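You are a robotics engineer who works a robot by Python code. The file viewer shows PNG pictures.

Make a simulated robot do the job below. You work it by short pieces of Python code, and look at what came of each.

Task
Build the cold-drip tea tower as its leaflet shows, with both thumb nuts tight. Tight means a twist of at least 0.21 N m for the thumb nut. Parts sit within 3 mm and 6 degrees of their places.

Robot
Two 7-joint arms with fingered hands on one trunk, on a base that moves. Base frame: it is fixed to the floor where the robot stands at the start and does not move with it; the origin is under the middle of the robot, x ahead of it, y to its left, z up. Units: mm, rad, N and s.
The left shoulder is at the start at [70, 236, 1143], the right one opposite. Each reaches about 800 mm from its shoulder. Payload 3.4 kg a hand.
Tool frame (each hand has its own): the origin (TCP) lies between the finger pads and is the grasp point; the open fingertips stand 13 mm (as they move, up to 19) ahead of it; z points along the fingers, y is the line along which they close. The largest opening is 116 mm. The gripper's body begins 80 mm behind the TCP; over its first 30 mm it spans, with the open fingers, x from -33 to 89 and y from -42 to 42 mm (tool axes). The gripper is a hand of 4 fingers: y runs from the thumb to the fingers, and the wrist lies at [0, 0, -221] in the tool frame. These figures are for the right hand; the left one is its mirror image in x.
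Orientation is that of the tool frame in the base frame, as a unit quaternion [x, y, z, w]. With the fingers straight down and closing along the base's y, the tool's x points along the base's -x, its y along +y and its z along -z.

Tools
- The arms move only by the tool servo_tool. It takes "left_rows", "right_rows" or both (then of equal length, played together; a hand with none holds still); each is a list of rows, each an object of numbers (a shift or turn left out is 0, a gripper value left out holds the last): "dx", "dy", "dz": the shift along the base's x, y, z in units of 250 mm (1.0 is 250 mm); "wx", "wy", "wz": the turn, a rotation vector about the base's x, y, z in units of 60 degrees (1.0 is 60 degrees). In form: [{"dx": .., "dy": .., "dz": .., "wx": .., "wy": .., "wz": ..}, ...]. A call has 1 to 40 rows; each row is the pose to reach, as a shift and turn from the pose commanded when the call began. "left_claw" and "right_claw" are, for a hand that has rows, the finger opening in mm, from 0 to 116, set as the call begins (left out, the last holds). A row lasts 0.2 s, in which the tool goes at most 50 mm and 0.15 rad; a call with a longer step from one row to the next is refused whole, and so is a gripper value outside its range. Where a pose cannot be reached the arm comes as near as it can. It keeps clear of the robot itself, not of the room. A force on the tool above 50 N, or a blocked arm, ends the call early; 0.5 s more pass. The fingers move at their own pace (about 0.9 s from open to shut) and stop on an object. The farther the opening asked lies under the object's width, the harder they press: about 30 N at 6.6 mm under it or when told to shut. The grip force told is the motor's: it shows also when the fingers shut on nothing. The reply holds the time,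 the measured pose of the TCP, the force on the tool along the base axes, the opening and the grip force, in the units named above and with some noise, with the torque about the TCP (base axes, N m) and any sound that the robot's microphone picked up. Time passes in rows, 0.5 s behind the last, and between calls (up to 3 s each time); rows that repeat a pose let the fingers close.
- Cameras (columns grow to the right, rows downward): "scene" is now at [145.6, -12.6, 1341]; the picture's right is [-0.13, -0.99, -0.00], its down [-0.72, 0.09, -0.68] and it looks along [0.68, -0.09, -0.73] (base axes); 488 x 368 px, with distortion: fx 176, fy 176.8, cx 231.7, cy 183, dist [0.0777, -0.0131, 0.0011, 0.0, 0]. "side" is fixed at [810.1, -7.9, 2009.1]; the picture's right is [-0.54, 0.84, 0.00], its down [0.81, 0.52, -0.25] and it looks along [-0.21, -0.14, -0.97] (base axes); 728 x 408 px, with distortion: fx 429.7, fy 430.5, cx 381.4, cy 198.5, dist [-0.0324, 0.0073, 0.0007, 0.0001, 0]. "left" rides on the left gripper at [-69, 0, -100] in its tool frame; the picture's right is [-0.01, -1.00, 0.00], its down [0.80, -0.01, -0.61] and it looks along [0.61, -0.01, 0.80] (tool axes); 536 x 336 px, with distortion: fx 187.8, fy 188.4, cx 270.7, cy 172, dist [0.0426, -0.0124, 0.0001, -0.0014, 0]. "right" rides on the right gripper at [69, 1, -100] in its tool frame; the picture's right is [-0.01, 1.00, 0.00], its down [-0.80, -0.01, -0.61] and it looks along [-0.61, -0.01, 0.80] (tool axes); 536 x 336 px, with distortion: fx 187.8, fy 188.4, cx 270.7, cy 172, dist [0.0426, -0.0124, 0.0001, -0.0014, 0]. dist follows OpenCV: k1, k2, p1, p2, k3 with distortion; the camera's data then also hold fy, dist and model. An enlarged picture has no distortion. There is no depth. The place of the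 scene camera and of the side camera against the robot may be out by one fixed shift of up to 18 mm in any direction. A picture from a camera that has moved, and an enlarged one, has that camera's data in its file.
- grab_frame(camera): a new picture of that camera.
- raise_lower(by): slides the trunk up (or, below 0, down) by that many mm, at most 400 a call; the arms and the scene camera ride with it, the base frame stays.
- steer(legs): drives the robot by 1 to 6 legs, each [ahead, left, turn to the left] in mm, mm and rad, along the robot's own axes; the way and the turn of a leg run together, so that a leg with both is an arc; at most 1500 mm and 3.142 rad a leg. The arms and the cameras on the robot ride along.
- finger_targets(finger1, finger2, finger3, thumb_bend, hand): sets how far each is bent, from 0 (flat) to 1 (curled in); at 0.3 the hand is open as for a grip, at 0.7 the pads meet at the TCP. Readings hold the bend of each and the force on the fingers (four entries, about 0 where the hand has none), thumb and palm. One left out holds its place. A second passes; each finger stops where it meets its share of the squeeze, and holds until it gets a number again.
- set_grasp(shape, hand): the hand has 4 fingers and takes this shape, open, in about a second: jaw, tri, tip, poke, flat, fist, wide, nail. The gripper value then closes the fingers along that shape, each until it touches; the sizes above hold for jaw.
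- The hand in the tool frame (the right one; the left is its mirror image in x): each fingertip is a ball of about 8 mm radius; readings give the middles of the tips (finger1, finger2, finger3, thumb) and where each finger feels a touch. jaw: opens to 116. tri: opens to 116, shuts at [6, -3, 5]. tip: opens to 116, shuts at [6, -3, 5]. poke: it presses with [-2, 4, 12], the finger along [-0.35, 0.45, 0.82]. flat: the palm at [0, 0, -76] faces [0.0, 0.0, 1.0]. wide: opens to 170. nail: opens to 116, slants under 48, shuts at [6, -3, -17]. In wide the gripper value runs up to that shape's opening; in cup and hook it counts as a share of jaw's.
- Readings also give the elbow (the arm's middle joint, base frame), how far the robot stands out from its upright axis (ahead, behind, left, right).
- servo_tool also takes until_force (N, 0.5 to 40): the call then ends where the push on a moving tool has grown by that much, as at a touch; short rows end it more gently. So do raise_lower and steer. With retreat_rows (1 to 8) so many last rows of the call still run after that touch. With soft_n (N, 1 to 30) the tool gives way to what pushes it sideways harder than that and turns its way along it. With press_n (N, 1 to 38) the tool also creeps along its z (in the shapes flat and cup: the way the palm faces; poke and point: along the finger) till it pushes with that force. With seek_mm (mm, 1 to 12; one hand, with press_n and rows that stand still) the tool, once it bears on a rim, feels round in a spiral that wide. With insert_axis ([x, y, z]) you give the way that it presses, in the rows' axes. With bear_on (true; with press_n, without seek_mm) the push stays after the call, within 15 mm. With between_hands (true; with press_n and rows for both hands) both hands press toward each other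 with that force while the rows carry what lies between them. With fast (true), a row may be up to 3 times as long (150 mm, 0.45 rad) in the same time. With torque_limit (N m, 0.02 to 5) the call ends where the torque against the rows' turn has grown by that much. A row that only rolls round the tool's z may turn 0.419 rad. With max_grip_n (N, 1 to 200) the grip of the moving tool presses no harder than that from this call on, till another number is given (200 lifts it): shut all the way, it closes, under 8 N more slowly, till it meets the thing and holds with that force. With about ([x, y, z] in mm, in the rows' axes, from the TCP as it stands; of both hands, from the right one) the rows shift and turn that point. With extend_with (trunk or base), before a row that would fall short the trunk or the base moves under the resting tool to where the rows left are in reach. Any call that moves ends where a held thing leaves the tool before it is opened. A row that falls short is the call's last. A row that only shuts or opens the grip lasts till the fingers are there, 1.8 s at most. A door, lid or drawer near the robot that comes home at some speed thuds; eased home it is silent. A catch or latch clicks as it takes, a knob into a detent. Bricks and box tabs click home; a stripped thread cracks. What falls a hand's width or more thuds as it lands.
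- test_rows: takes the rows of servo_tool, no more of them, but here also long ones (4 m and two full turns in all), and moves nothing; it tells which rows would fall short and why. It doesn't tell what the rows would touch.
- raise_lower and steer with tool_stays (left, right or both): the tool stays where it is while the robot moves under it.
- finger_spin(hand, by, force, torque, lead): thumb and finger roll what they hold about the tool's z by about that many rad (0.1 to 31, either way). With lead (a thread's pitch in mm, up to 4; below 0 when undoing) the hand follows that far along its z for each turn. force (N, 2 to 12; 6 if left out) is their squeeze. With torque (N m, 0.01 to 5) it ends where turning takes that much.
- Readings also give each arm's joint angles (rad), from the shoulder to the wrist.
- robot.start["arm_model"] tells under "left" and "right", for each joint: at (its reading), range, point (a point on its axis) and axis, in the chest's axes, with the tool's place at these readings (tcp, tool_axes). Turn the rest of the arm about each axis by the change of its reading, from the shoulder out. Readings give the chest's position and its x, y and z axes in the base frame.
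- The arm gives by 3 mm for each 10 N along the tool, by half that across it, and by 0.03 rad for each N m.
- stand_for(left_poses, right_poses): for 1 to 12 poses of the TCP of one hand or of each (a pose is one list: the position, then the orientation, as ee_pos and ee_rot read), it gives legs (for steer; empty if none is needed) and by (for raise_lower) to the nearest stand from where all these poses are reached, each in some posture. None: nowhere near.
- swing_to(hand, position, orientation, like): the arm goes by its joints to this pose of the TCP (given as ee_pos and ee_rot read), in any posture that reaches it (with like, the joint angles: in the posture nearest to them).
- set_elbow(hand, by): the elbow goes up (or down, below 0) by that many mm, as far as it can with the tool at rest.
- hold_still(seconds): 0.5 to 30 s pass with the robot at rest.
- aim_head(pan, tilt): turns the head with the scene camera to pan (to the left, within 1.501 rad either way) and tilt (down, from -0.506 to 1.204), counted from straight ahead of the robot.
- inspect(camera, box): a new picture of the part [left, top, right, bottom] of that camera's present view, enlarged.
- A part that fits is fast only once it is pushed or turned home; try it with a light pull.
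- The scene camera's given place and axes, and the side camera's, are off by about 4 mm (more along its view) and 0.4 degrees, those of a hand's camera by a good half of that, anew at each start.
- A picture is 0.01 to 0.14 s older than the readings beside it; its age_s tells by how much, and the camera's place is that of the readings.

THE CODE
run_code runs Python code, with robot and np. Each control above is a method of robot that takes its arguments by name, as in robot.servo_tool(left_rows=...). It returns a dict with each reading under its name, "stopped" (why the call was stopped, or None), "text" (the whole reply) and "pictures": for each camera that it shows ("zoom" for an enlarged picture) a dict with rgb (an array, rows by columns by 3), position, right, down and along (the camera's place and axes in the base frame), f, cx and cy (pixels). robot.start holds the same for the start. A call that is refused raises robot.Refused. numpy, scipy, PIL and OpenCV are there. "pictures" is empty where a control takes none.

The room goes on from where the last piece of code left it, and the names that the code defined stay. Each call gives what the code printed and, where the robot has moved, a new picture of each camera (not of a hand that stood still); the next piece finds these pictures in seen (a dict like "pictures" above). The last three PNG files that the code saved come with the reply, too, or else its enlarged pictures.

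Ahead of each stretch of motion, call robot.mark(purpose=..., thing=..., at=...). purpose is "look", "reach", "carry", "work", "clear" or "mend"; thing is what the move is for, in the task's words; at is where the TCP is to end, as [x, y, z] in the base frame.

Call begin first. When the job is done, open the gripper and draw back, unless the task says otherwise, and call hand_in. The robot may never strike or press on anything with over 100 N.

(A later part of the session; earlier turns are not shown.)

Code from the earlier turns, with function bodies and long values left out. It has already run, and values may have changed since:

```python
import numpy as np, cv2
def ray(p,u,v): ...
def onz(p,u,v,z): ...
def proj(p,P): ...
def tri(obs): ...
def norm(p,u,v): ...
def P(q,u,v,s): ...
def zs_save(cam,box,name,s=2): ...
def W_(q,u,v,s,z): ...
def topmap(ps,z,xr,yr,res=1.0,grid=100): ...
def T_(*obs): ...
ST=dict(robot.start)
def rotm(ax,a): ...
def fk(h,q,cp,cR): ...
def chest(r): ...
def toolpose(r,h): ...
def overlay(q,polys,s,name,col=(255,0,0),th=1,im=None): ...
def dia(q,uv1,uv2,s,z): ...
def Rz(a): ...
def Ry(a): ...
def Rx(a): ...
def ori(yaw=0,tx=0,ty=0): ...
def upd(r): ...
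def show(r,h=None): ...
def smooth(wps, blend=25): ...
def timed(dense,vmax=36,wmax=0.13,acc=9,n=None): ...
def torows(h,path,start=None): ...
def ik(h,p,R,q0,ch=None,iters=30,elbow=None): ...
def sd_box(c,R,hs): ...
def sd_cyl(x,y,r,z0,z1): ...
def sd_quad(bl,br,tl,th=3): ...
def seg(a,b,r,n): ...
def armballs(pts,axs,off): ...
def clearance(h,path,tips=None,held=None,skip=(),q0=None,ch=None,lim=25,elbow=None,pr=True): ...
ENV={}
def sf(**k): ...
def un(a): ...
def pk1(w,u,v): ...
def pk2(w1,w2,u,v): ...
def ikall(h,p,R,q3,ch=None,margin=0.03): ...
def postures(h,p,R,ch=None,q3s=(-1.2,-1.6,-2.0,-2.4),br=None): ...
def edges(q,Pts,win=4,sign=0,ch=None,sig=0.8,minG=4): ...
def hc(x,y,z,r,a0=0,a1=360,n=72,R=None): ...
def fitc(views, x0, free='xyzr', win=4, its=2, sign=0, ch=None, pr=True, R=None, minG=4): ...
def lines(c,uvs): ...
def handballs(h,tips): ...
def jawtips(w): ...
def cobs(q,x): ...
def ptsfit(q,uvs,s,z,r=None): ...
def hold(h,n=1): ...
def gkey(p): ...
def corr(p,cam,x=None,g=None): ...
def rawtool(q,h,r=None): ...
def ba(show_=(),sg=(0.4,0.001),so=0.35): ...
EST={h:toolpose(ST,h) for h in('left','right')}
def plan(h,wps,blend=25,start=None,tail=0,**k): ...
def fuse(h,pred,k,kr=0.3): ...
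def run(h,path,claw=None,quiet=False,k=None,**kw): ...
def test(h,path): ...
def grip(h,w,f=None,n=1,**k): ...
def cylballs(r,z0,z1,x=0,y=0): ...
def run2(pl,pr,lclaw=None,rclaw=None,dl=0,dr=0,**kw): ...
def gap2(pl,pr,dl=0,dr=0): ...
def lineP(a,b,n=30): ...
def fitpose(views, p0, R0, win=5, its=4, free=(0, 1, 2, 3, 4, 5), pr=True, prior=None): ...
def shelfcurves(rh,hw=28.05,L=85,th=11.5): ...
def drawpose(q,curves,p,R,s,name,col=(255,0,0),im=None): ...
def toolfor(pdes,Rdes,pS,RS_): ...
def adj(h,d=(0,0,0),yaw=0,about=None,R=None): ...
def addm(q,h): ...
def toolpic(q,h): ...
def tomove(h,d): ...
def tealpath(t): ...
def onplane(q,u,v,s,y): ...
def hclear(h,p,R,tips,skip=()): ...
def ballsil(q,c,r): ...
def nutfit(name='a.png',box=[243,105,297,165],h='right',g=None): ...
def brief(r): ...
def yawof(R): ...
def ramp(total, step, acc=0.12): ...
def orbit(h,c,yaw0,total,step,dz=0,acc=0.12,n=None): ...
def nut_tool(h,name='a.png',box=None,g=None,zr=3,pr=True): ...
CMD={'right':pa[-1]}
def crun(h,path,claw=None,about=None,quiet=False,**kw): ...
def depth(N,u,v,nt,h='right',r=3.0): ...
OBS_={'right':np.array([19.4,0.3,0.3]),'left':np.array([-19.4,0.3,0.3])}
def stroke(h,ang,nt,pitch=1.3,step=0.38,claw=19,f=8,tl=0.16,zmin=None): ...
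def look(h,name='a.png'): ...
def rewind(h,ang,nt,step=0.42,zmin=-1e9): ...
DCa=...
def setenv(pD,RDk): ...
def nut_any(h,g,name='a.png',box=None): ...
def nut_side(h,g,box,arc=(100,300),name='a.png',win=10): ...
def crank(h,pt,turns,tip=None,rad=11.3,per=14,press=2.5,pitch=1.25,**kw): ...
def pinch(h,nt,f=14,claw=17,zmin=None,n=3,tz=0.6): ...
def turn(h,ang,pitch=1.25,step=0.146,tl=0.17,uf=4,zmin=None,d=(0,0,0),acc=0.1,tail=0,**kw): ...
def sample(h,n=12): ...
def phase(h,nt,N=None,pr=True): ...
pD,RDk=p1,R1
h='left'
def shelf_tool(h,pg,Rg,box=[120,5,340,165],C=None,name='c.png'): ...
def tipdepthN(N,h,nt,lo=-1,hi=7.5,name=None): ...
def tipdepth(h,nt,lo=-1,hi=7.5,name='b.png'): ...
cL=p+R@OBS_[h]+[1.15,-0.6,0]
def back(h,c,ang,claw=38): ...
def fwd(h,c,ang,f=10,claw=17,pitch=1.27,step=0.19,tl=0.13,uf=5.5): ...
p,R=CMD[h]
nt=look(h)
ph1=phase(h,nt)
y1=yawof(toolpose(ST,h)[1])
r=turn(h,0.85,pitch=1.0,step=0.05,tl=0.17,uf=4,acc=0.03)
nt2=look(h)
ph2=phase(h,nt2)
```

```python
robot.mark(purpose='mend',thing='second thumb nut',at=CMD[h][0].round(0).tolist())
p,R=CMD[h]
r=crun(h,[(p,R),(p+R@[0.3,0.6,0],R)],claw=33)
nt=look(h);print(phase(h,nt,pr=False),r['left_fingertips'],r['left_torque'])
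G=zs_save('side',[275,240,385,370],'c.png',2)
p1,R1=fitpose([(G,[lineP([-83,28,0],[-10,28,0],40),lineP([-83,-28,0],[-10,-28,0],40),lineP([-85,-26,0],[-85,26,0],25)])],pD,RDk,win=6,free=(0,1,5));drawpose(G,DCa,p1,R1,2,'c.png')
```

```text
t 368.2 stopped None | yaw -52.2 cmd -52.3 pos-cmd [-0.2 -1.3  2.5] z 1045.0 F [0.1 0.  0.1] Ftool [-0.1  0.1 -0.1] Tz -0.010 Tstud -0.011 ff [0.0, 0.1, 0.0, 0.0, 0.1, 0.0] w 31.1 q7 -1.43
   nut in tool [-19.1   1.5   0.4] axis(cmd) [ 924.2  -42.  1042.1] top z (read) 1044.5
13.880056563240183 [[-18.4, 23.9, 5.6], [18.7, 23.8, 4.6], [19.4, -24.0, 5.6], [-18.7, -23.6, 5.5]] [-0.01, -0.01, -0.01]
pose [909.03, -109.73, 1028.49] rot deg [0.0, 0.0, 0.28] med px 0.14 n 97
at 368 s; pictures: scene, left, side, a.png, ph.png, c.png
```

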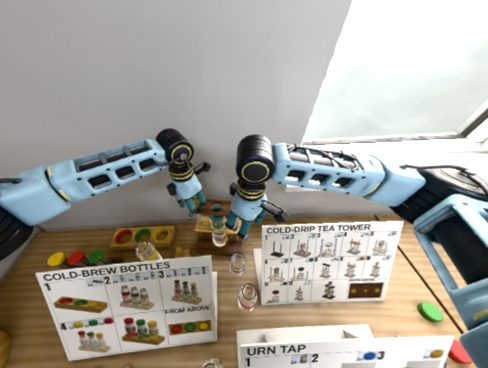

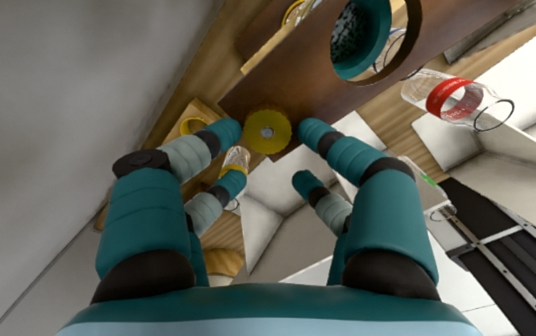

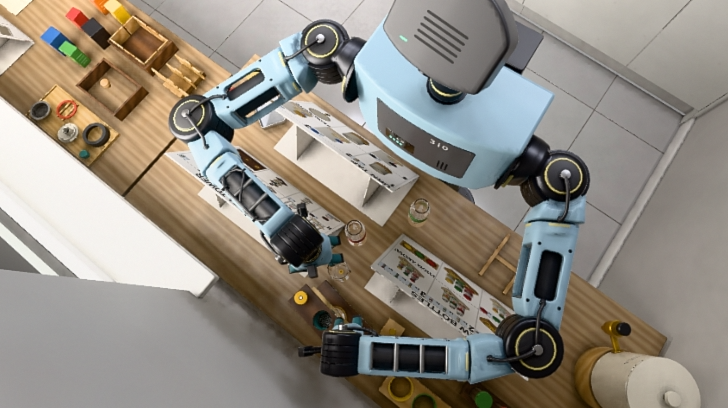

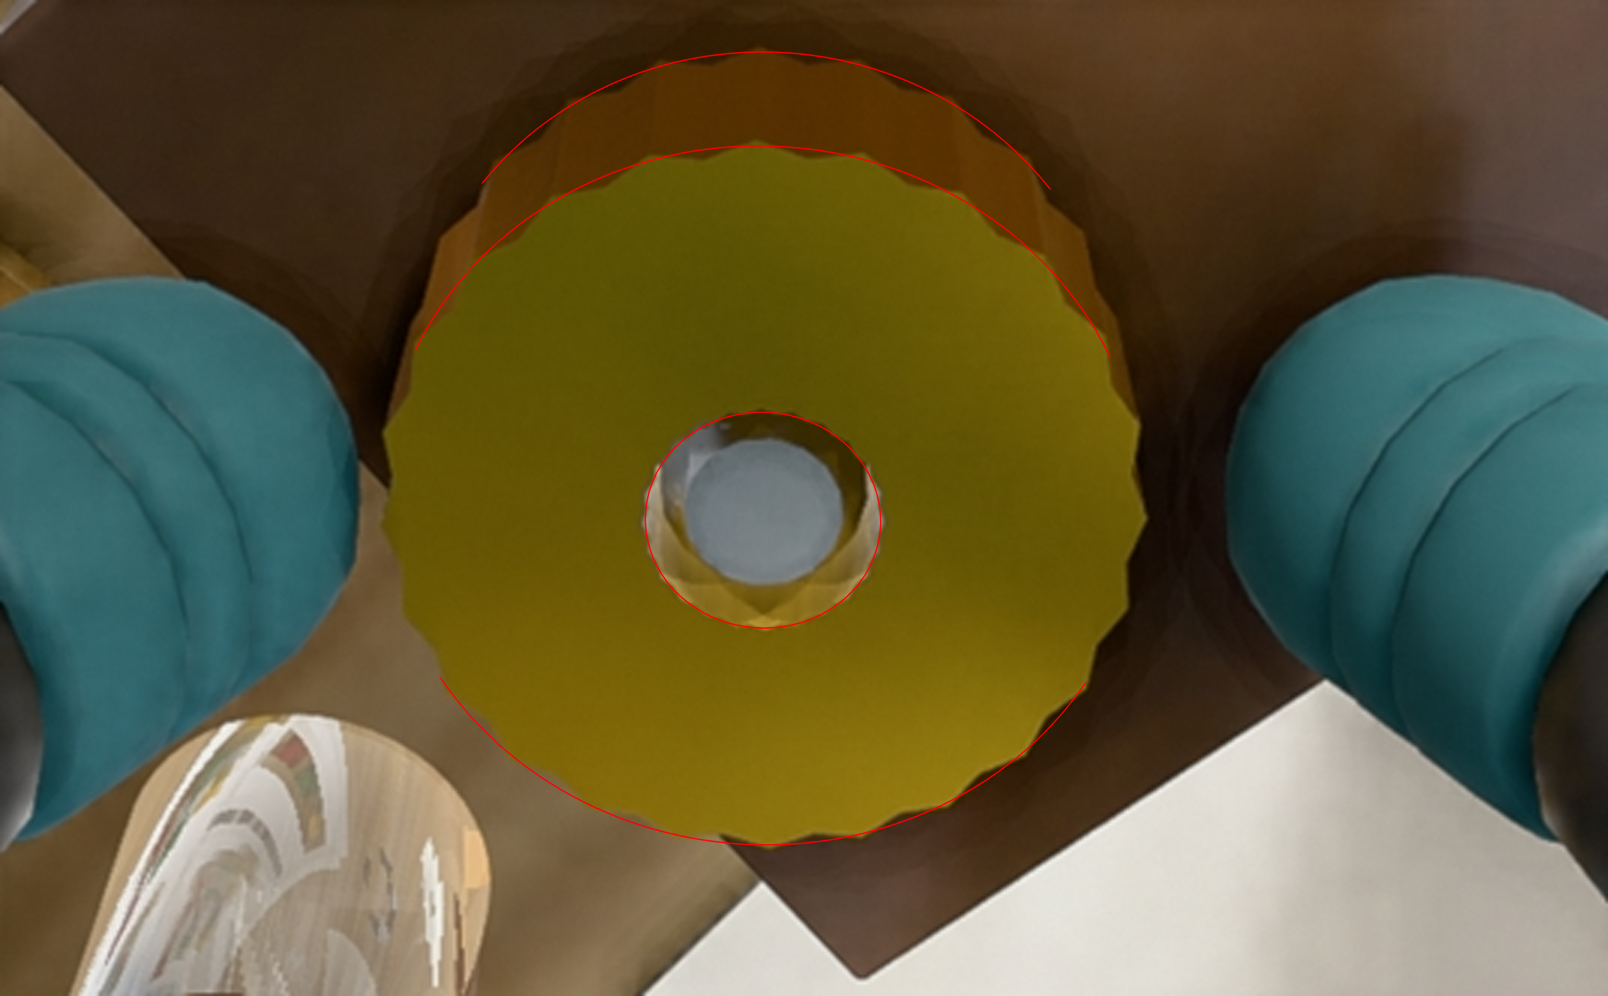

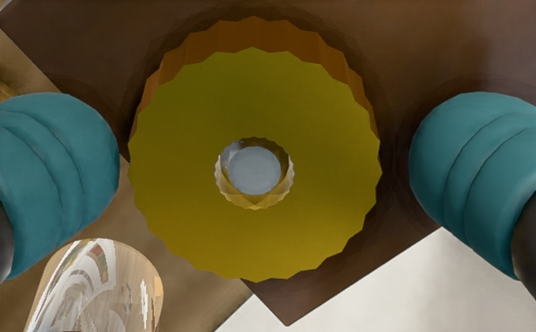

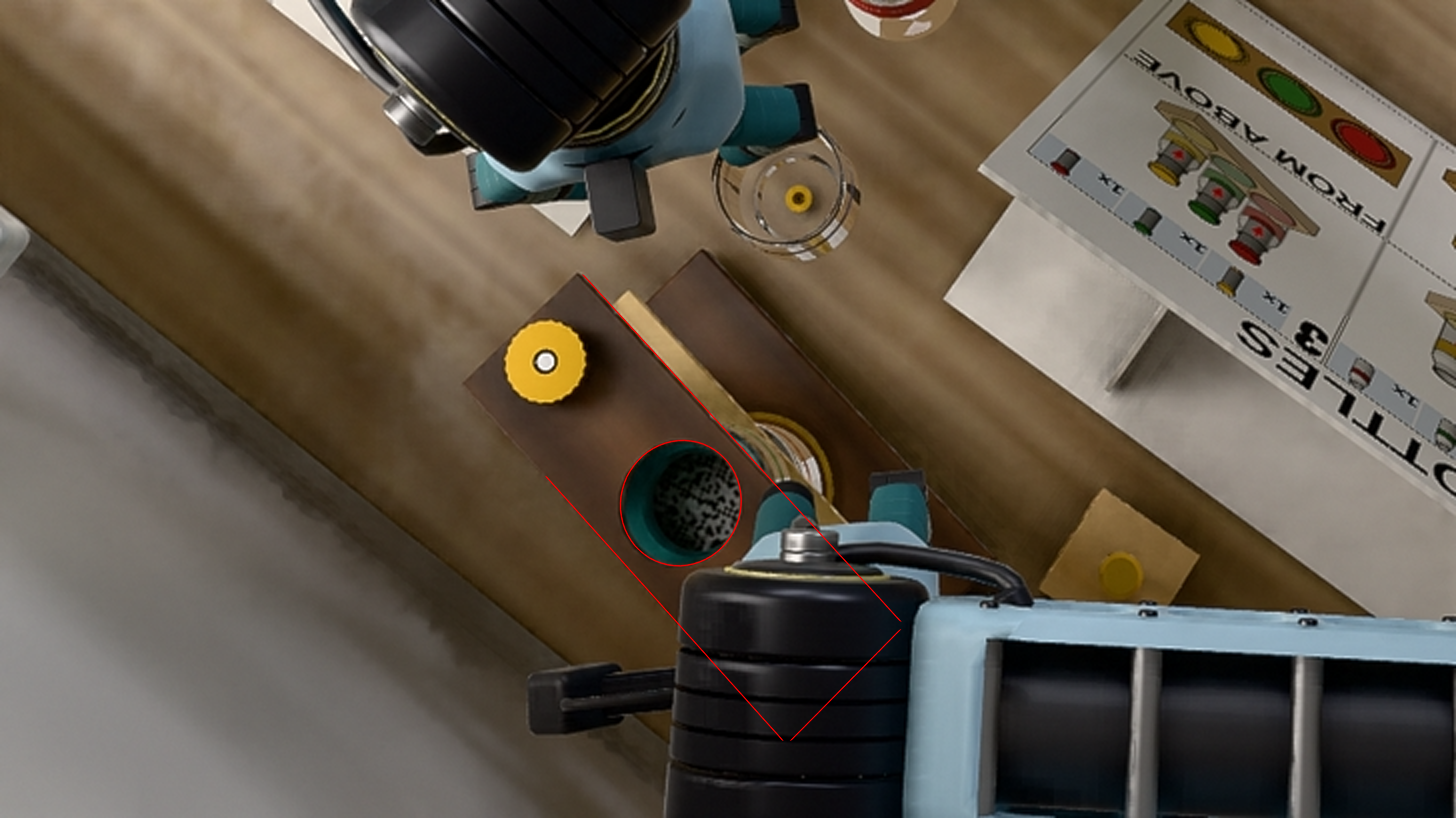

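```python
robot.mark(purpose='work',thing='second thumb nut',at=CMD[h][0].round(0).tolist())
p,R=CMD[h];ph1=phase(h,nt,pr=False)
r=crun(h,[(p+R@[0.9,0.9,0.3],R)])
nt=look(h);y1=yawof(toolpose(ST,h)[1])
OB=OBS_[h]=np.array([-19.2,0.0,0.3]);p,R=CMD[h]
if -20.6<nt[0]<-19.2:
    pa=[(p,R)]*3+orbit(h,p+R@OB,yawof(R),0.75,0.075,dz=-0.1,n=OB,acc=0.04)
    r=crun(h,pa,claw=11,max_grip_n=28,about=OB,torque_limit=0.29,until_force=4.5)
    print(r['left_fingertips'],r.get('left_touch'),r['left_torque'])
    nt2=look(h);ph2=phase(h,nt2);print('hand turned',y1-yawof(toolpose(ST,h)[1]),'phase',ph1,ph2,'depth',tipdepth(h,nt2,0,2))
```

```text
t 369.1 stopped None | yaw -52.2 cmd -52.3 pos-cmd [2.1 0.5 1.6] z 1043.8 F [0.8 0.  0.1] Ftool [-0.5  0.6 -0.1] Tz 0.020 Tstud 0.008 ff [0.0, 0.1, 0.0, 0.0, 0.1, 0.0] w 31.4 q7 -1.43
   nut in tool [-19.8  -0.   -0.4] axis(cmd) [ 923.6  -42.3 1042.6] top z (read) 1044.1
t 371.9 stopped stopped in row 10 (left hand): the torque grew by the amount asked; the commanded pose is now the measured one | yaw -74.1 cmd -74.2 pos-cmd [1.  0.3 1.8] z 1043.9 F [0.5 0.3 0. ] Ftool [0.2 0.6 0. ] Tz 0.210 Tstud 0.200 ff [28.8, 0.0, 0.0, 0.1, 28.6, 0.1] w 19.3 q7 -1.83
[[-18.6, 17.7, 4.9], [18.8, 5.0, 0.0], [19.2, -5.3, 0.0], [-20.4, -18.4, 3.8]] [[-19.4, 14.5, 4.6], None, None, [-19.4, -13.2, 4.0]] [0.06, -0.01, 0.21]
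   nut in tool [-20.5   0.6  -1. ] axis(cmd) [ 924.1  -42.9 1043.1] top z (read) 1044.8
   arc phase 10.51 amp 0.084
   arc phase 10.33 amp 0.107
hand turned 21.853434300633403 phase 13.889521112644402 10.411925519128785 depth 0.9
at 372 s; pictures: scene, left, side, a.png, ph.png, b.png
```

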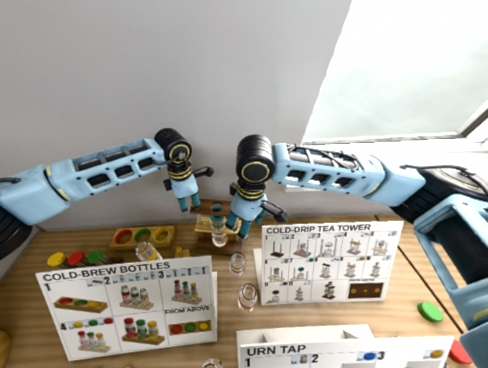

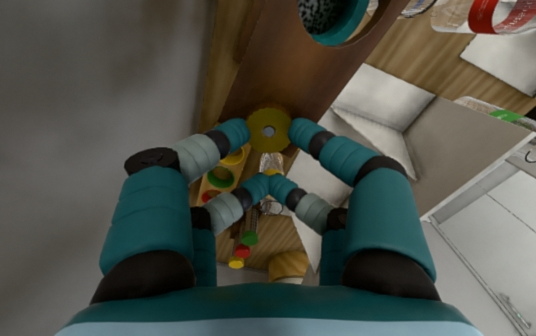

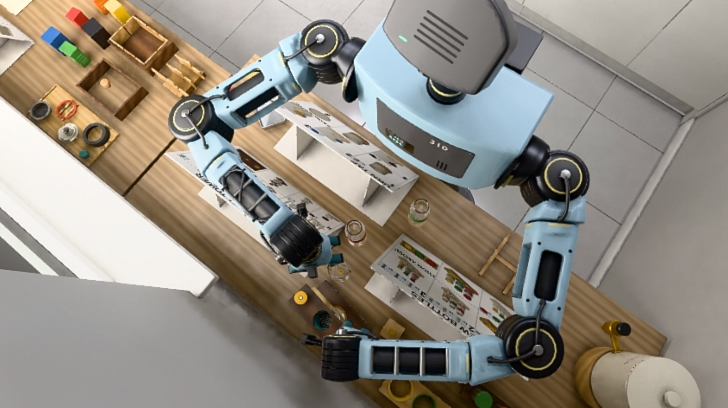

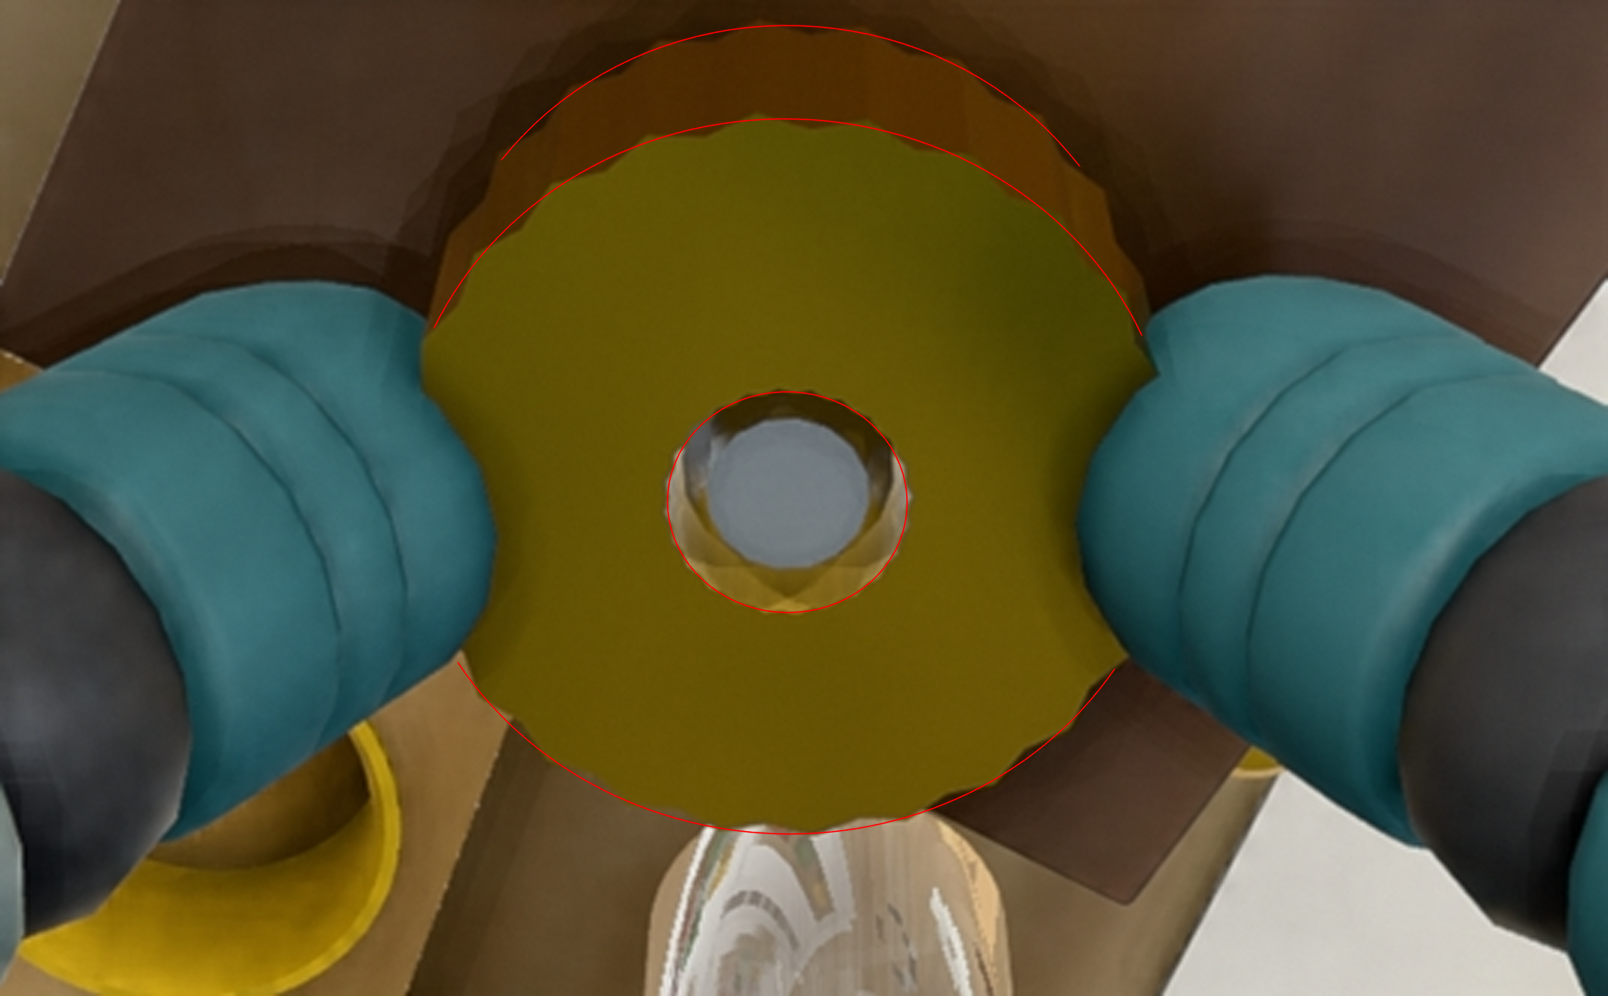

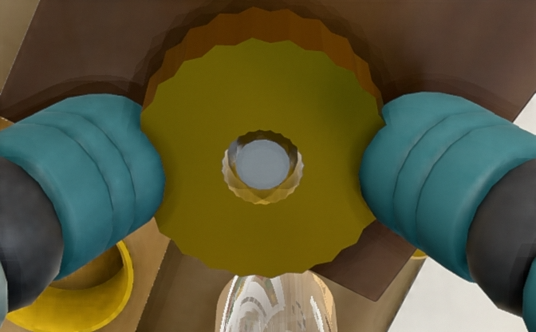

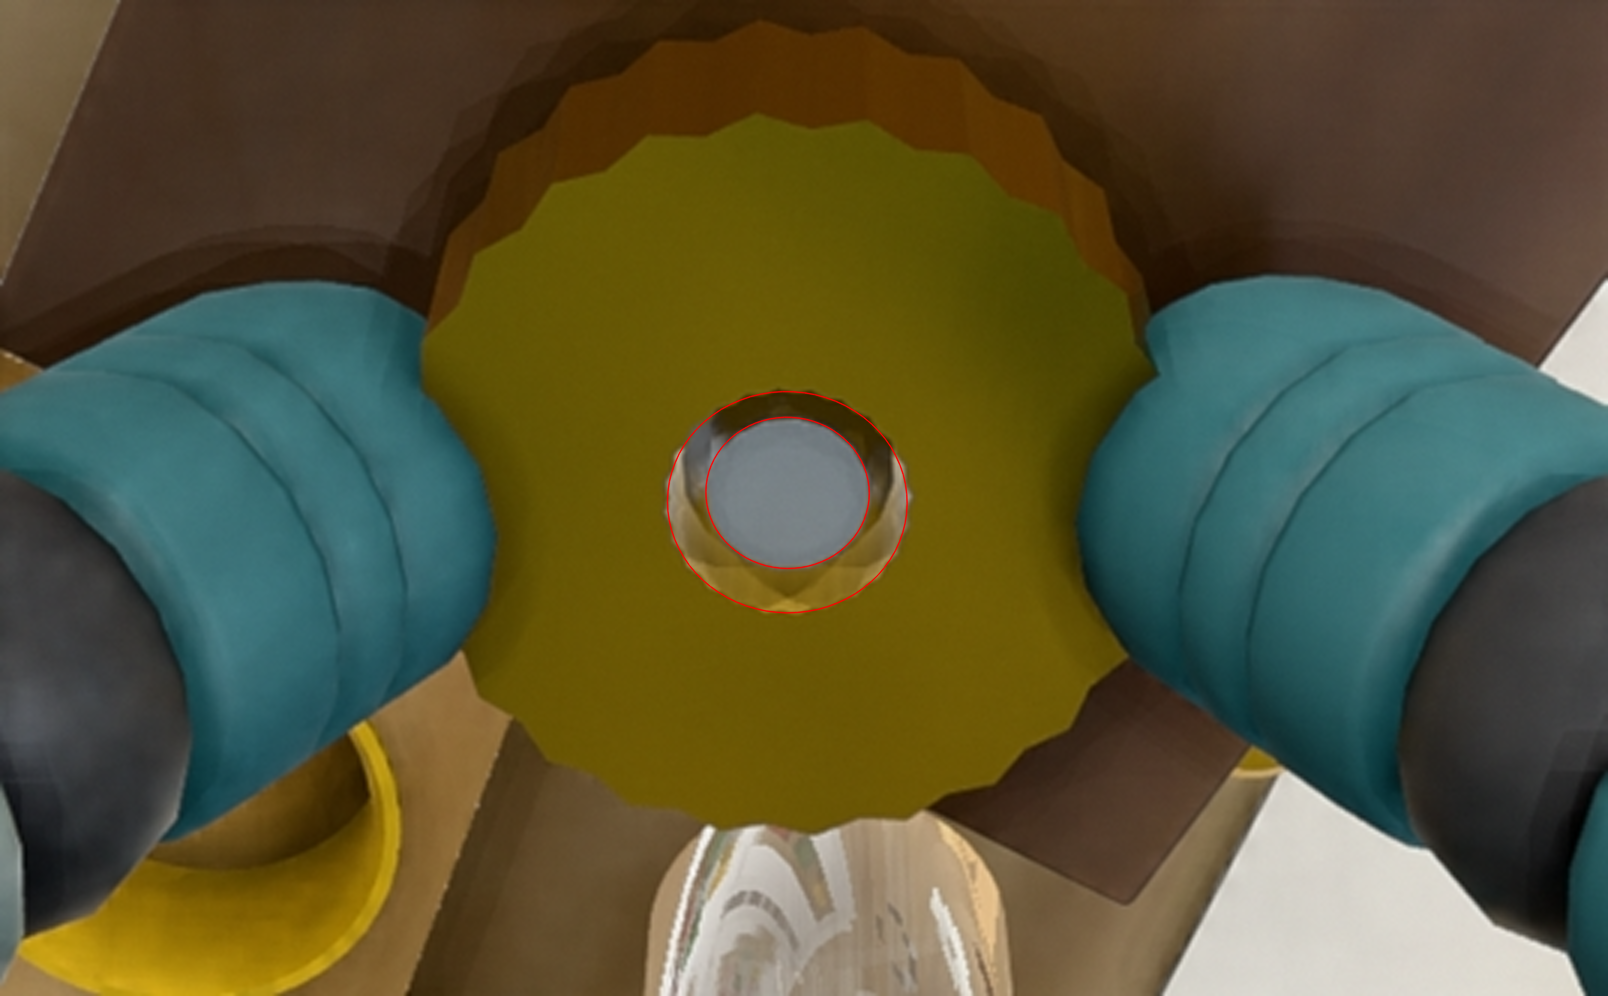

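```python
ph1=ph2;y1=yawof(toolpose(ST,h)[1]);CMD[h]=toolpose(ST,h);EST[h]=CMD[h]
r=turn(h,0.3,pitch=0.5,step=0.03,tl=0.11,uf=4,acc=0.02)
print(r['left_torque'])
nt2=look(h);ph2=phase(h,nt2);print('hand turned',y1-yawof(toolpose(ST,h)[1]),'phase',ph1,ph2)
```

```text
t 373.9 stopped stopped in row 5 (left hand): the torque grew by the amount asked; the commanded pose is now the measured one | yaw -79.5 cmd -79.5 pos-cmd [-0.5 -0.9 -0.7] z 1043.1 F [-1.9 -0.9 -0.3] Ftool [-0.5 -2.   0.3] Tz 0.320 Tstud 0.358 ff [29.1, 0.0, 0.0, 0.0, 30.8, 0.1] w 19.3 q7 -1.94
[0.05, 0.01, 0.32]
   nut in tool [-20.    0.5  -0.6] axis(cmd) [ 924.8  -42.2 1044.4] top z (read) 1043.6
   arc phase 8.22 amp 0.096
   arc phase 7.34 amp 0.110
hand turned 5.477013595285314 phase 10.411925519128785 7.750052091605549
at 374 s; pictures: scene, left, side, a.png, ph.png
```

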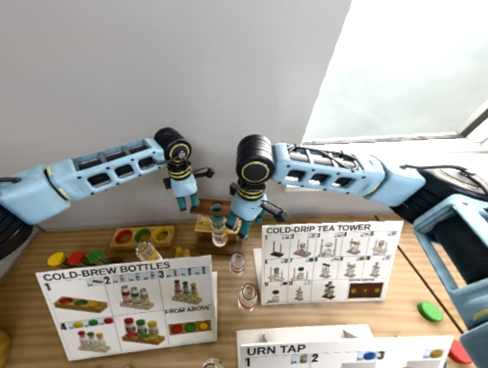

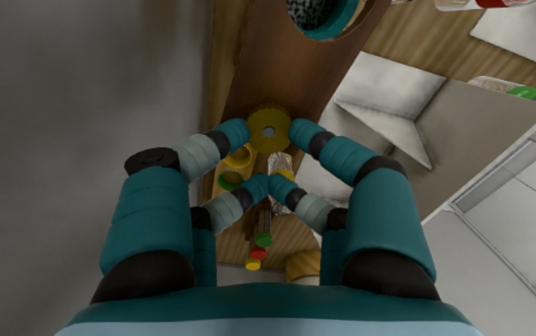

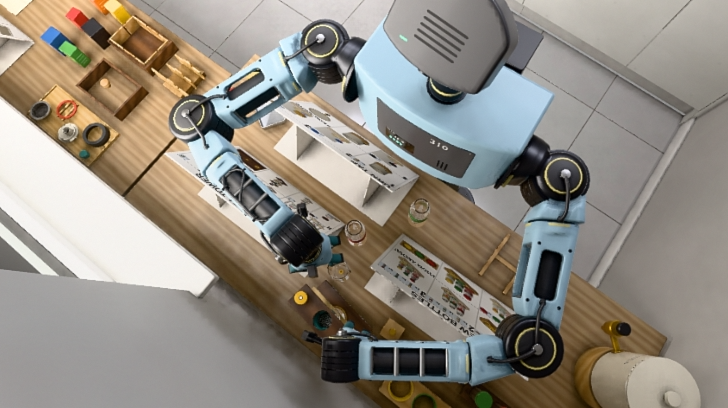

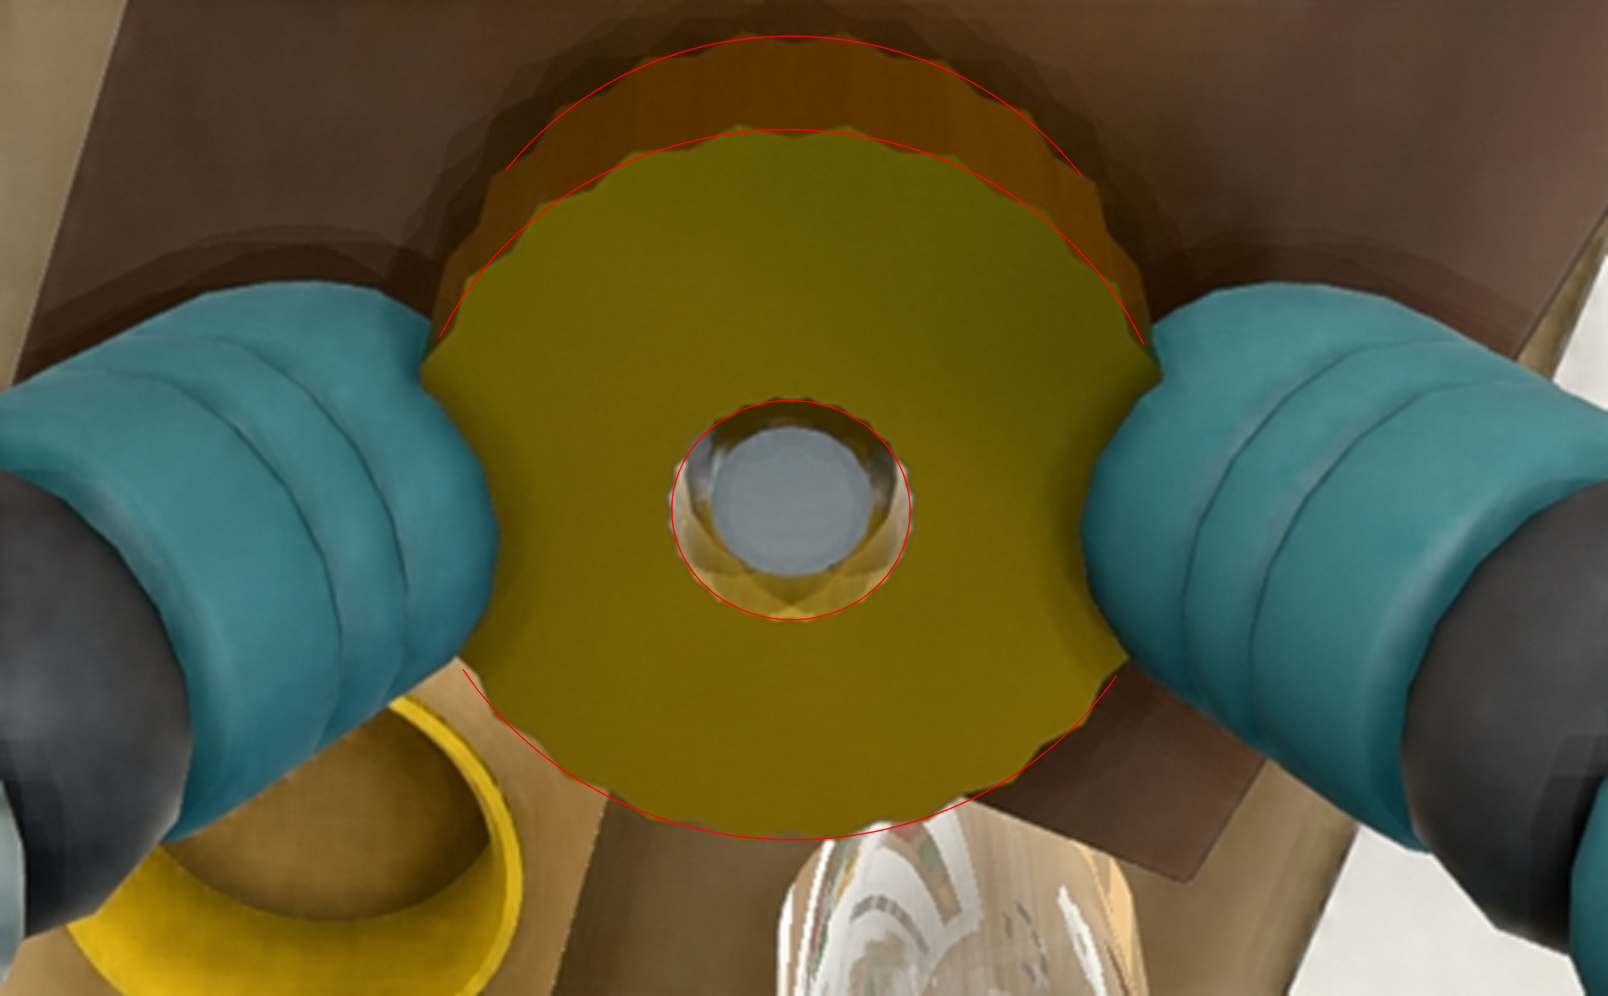

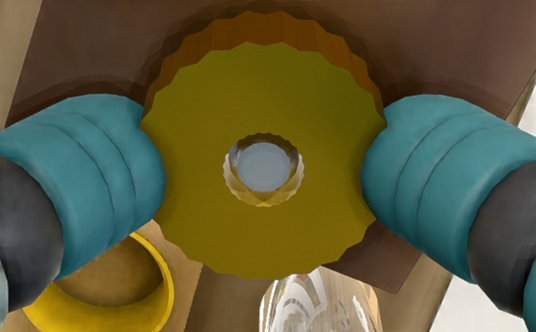

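```python
CMD[h]=toolpose(ST,h);EST[h]=CMD[h]
G=zs_save('side',[300,235,380,310],'a.png',2)
S=zs_save('scene',[215,240,262,290],'b.png',2)
H=zs_save('right',[170,20,370,160],'c.png',3)
cB=[hc(0,0,0,28.7)]
pB1,_=fitpose([(G,[hc(0,0,0,28.7)]),(S,[hc(0,0,0,28.7)]),(H,[hc(0,0,0,28.7)])],[792,-166.4,856.5],np.eye(3),win=3,free=(0,1,2))
for q,n,s in((G,'a.png',2),(S,'b.png',2),(H,'c.png',3)): overlay(q,[hc(*pB1,28.7),hc(pB1[0],pB1[1],775.5,28.7),hc(pB1[0],pB1[1],764.5,20.3)],s,n)
```

```text
pose [792.57, -166.46, 855.51] rot deg [0.0, 0.0, 0.0] med px 0.44 n 159
at 374 s; pictures: a.png, b.png, c.png
```

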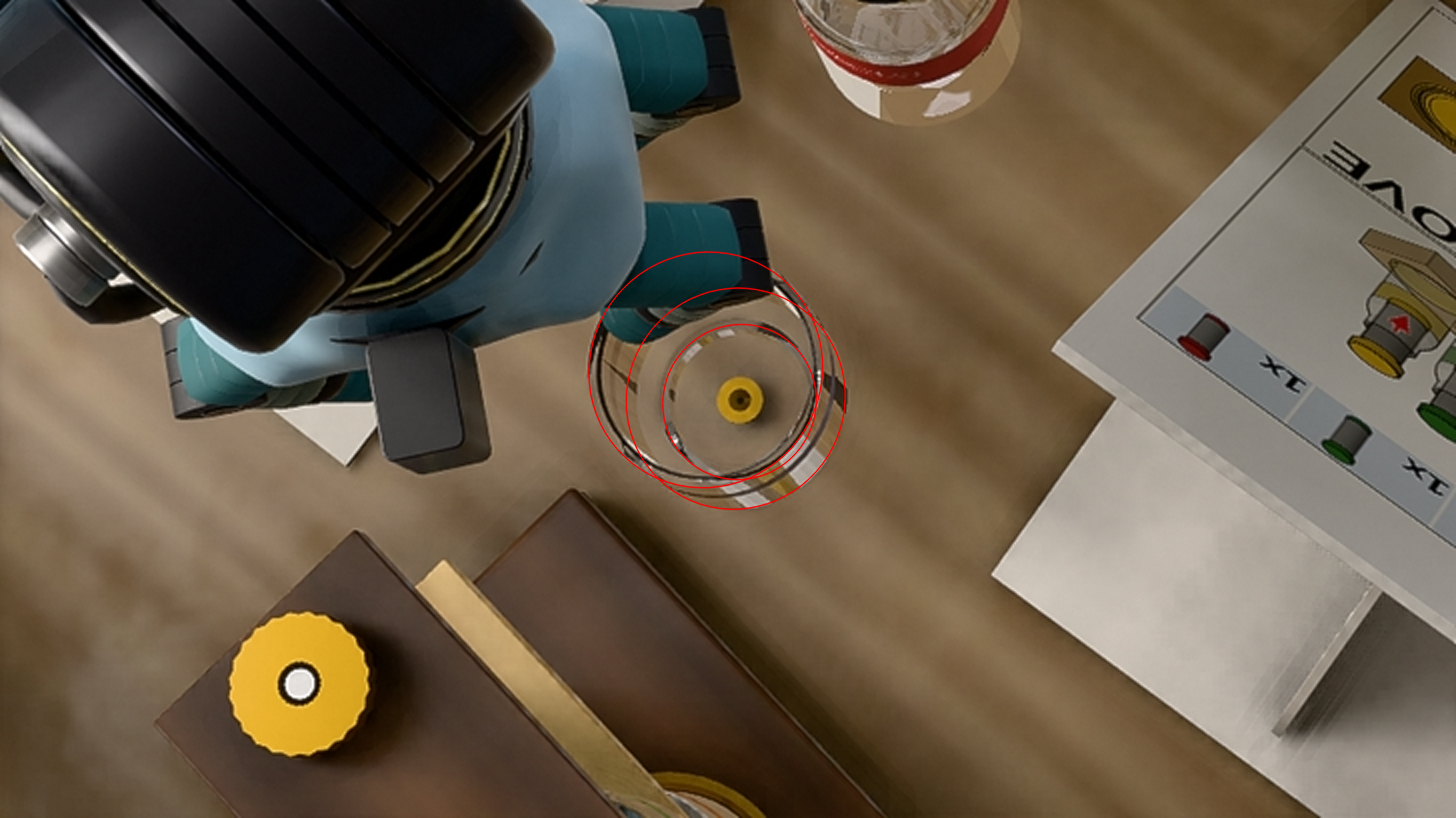

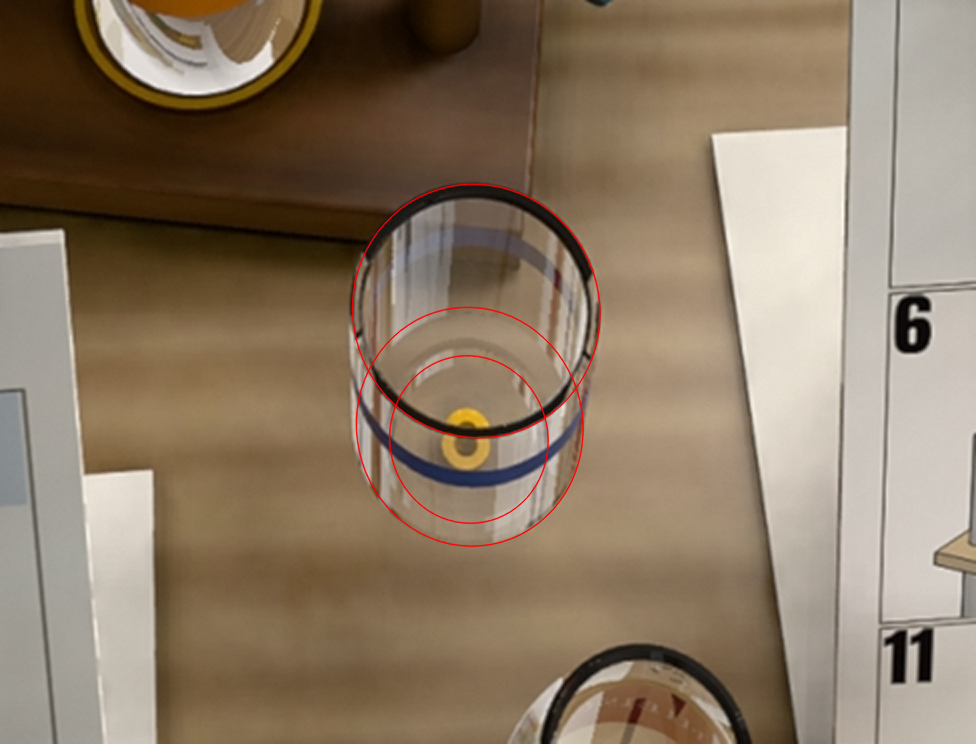

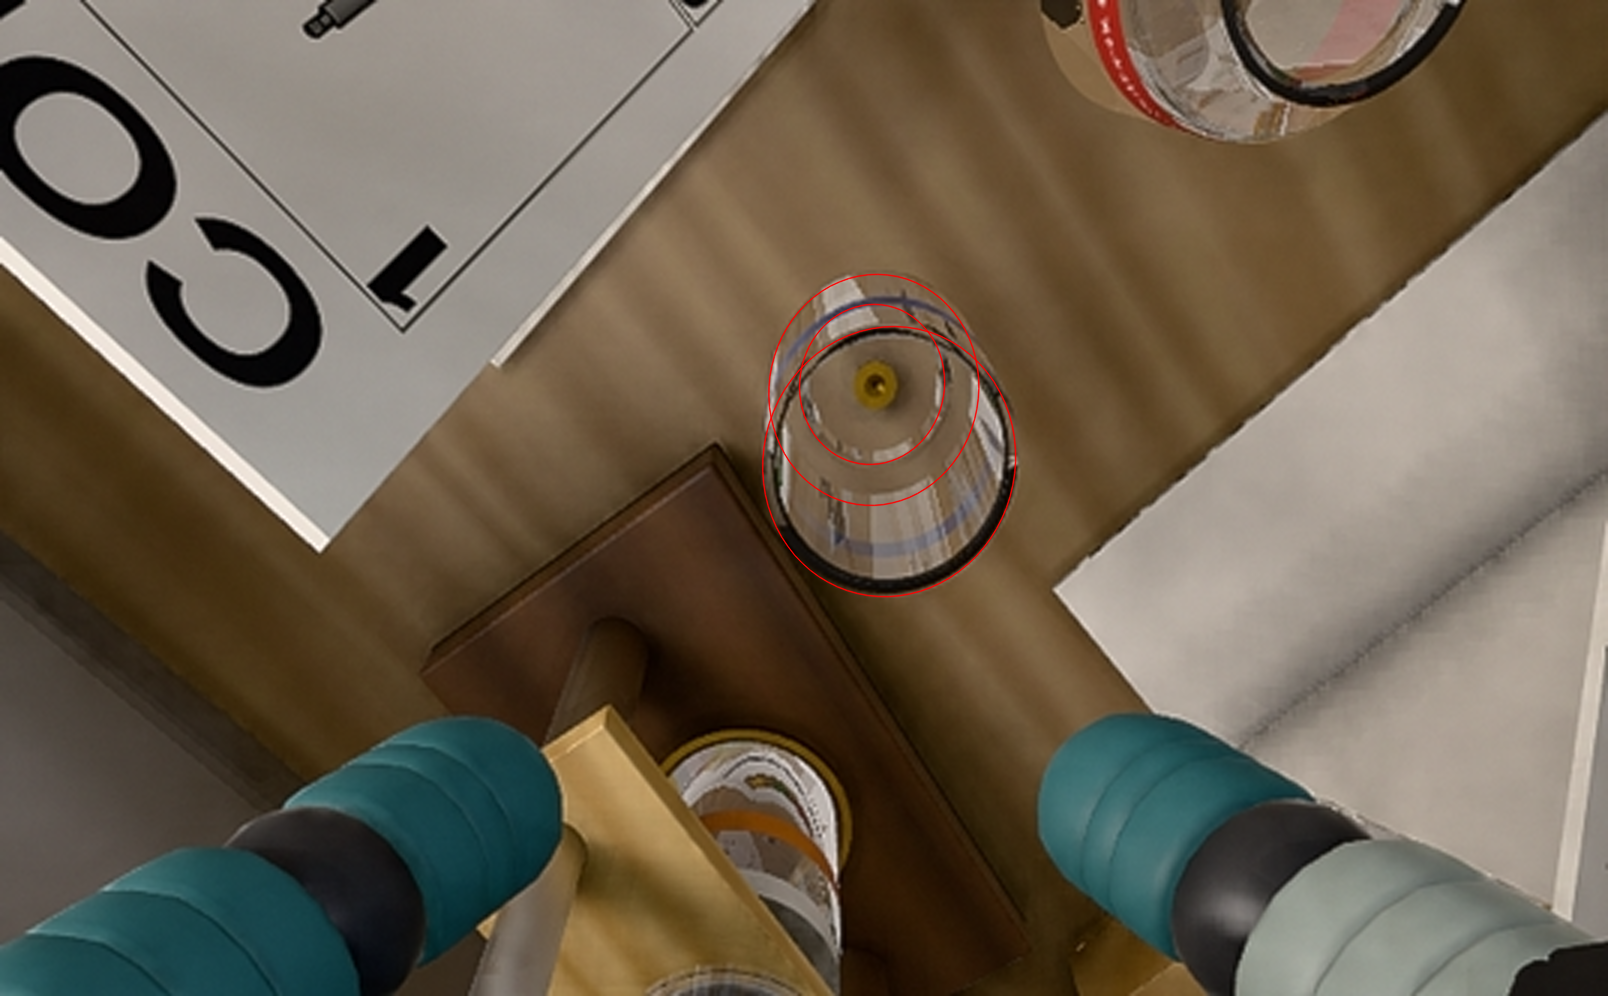

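```python
pB=np.array([792.6,-166.5,855.8])
# leaflet corners again, from three cameras
print('leaflet T corner',tri([P(H,322,552,3)],) if False else '')
for nm,(q,u,v,s,z) in dict(Tside=(zs_save('side',[275,240,385,370],'x.png',2),520,92,2,1025),Thand=(H,322,552,3,1025),Bside=(G,1055,349,2,1024),Bscene=(S,65,231,2,1024)).items(): print(nm,W_(q,u,v,s,z))
for n,pt_ in (('leafT',[820,-242,1025]),('leafB',[753,-84,1024])): print(n,ENV[n](np.array([pt_],float)))
q0=np.array(ST['right_joint angles']);out=[]
for yaw in (-50,-40,-30,-15,0,15,30,40,45,50,55):
  for tx in (-6,0,6):
    for ty in (-10,-5,0):
        R=ori(yaw,tx,ty);p=np.r_[pB[:2],pB[2]-17]-R@[0,0,5]
        Q,res=clearance('right',[(p,R)],tips=jawtips(60),skip=('table','blue'),lim=60,pr=False)
        v=sorted([(v[0],k[0],k[1]) for k,v in res.items()]);out.append((v[0][0],yaw,tx,ty,v[:3]))
out.sort(reverse=True)
for o in out[:10]: print(o)
for o in out:
    if o[2]==0 and o[3]==0: print(o)
```

```text
leaflet T corner 
Tside [ 821.1 -242.  1025. ]
Thand [ 821.7 -242.4 1025. ]
Bside [ 754.1  -83.9 1024. ]
Bscene [ 755.1  -84.4 1024. ]
leafT [0.]
leafB [-0.]
(24.3, -30, 0, 0, [(24.3, 'fingers', 'leafT'), (25.8, 'palm', 'leafT'), (28.1, 'forearm', 'leafT')])
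(23.9, -30, 0, -5, [(23.9, 'fingers', 'leafT'), (24.0, 'palm', 'leafT'), (24.4, 'cam', 'rbottle')])
(21.2, -40, 0, 0, [(21.2, 'fingers', 'rbottle'), (21.6, 'fingers', 'leafT'), (22.7, 'cam', 'leafB')])
(20.8, -15, -6, 0, [(20.8, 'cam', 'rbottle'), (22.1, 'fingers', 'leafT'), (30.1, 'stub', 'light')])
(20.2, -30, -6, 0, [(20.2, 'cam', 'leafB'), (27.3, 'fingers', 'rbottle'), (27.7, 'fingers', 'leafT')])
(20.1, -30, -6, -5, [(20.1, 'cam', 'leafB'), (23.7, 'fingers', 'rbottle'), (25.1, 'fingers', 'leafT')])
(18.8, -30, -6, -10, [(18.8, 'palm', 'rbottle'), (20.2, 'fingers', 'rbottle'), (21.0, 'cam', 'leafB')])
(18.5, 30, -6, 0, [(18.5, 'cam', 'rbottle'), (19.9, 'fingers', 'light'), (29.8, 'palm', 'light')])
(18.0, -30, 0, -10, [(18.0, 'palm', 'rbottle'), (18.2, 'cam', 'rbottle'), (21.4, 'fingers', 'rbottle')])
(17.4, -15, 0, 0, [(17.4, 'cam', 'rbottle'), (18.6, 'fingers', 'leafT'), (27.8, 'stub', 'light')])
(24.3, -30, 0, 0, [(24.3, 'fingers', 'leafT'), (25.8, 'palm', 'leafT'), (28.1, 'forearm', 'leafT')])
(21.2, -40, 0, 0, [(21.2, 'fingers', 'rbottle'), (21.6, 'fingers', 'leafT'), (22.7, 'cam', 'leafB')])
(17.4, -15, 0, 0, [(17.4, 'cam', 'rbottle'), (18.6, 'fingers', 'leafT'), (27.8, 'stub', 'light')])
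(17.3, 30, 0, 0, [(17.3, 'cam', 'rbottle'), (22.3, 'fingers', 'light'), (24.2, 'palm', 'leafT')])
(15.8, 40, 0, 0, [(15.8, 'fingers', 'light'), (24.1, 'cam', 'leafT'), (25.4, 'palm', 'leafT')])
(15.7, -50, 0, 0, [(15.7, 'fingers', 'rbottle'), (18.6, 'fingers', 'leafT'), (19.2, 'fingers', 'light')])
(13.8, 15, 0, 0, [(13.8, 'cam', 'rbottle'), (25.8, 'palm', 'leafT'), (27.7, 'fingers', 'leafT')])
(13.8, 0, 0, 0, [(13.8, 'cam', 'rbottle'), (21.7, 'fingers', 'leafT'), (28.6, 'forearm', 'leafT')])
(13.6, 45, 0, 0, [(13.6, 'fingers', 'light'), (18.3, 'cam', 'leafT'), (26.7, 'palm', 'light')])
(12.3, 50, 0, 0, [(12.3, 'fingers', 'light'), (12.5, 'cam', 'leafT'), (24.9, 'fingers', 'rbottle')])
(6.7, 55, 0, 0, [(6.7, 'cam', 'leafT'), (12.1, 'fingers', 'light'), (21.3, 'fingers', 'rbottle')])
at 374 s; pictures: x.png
```

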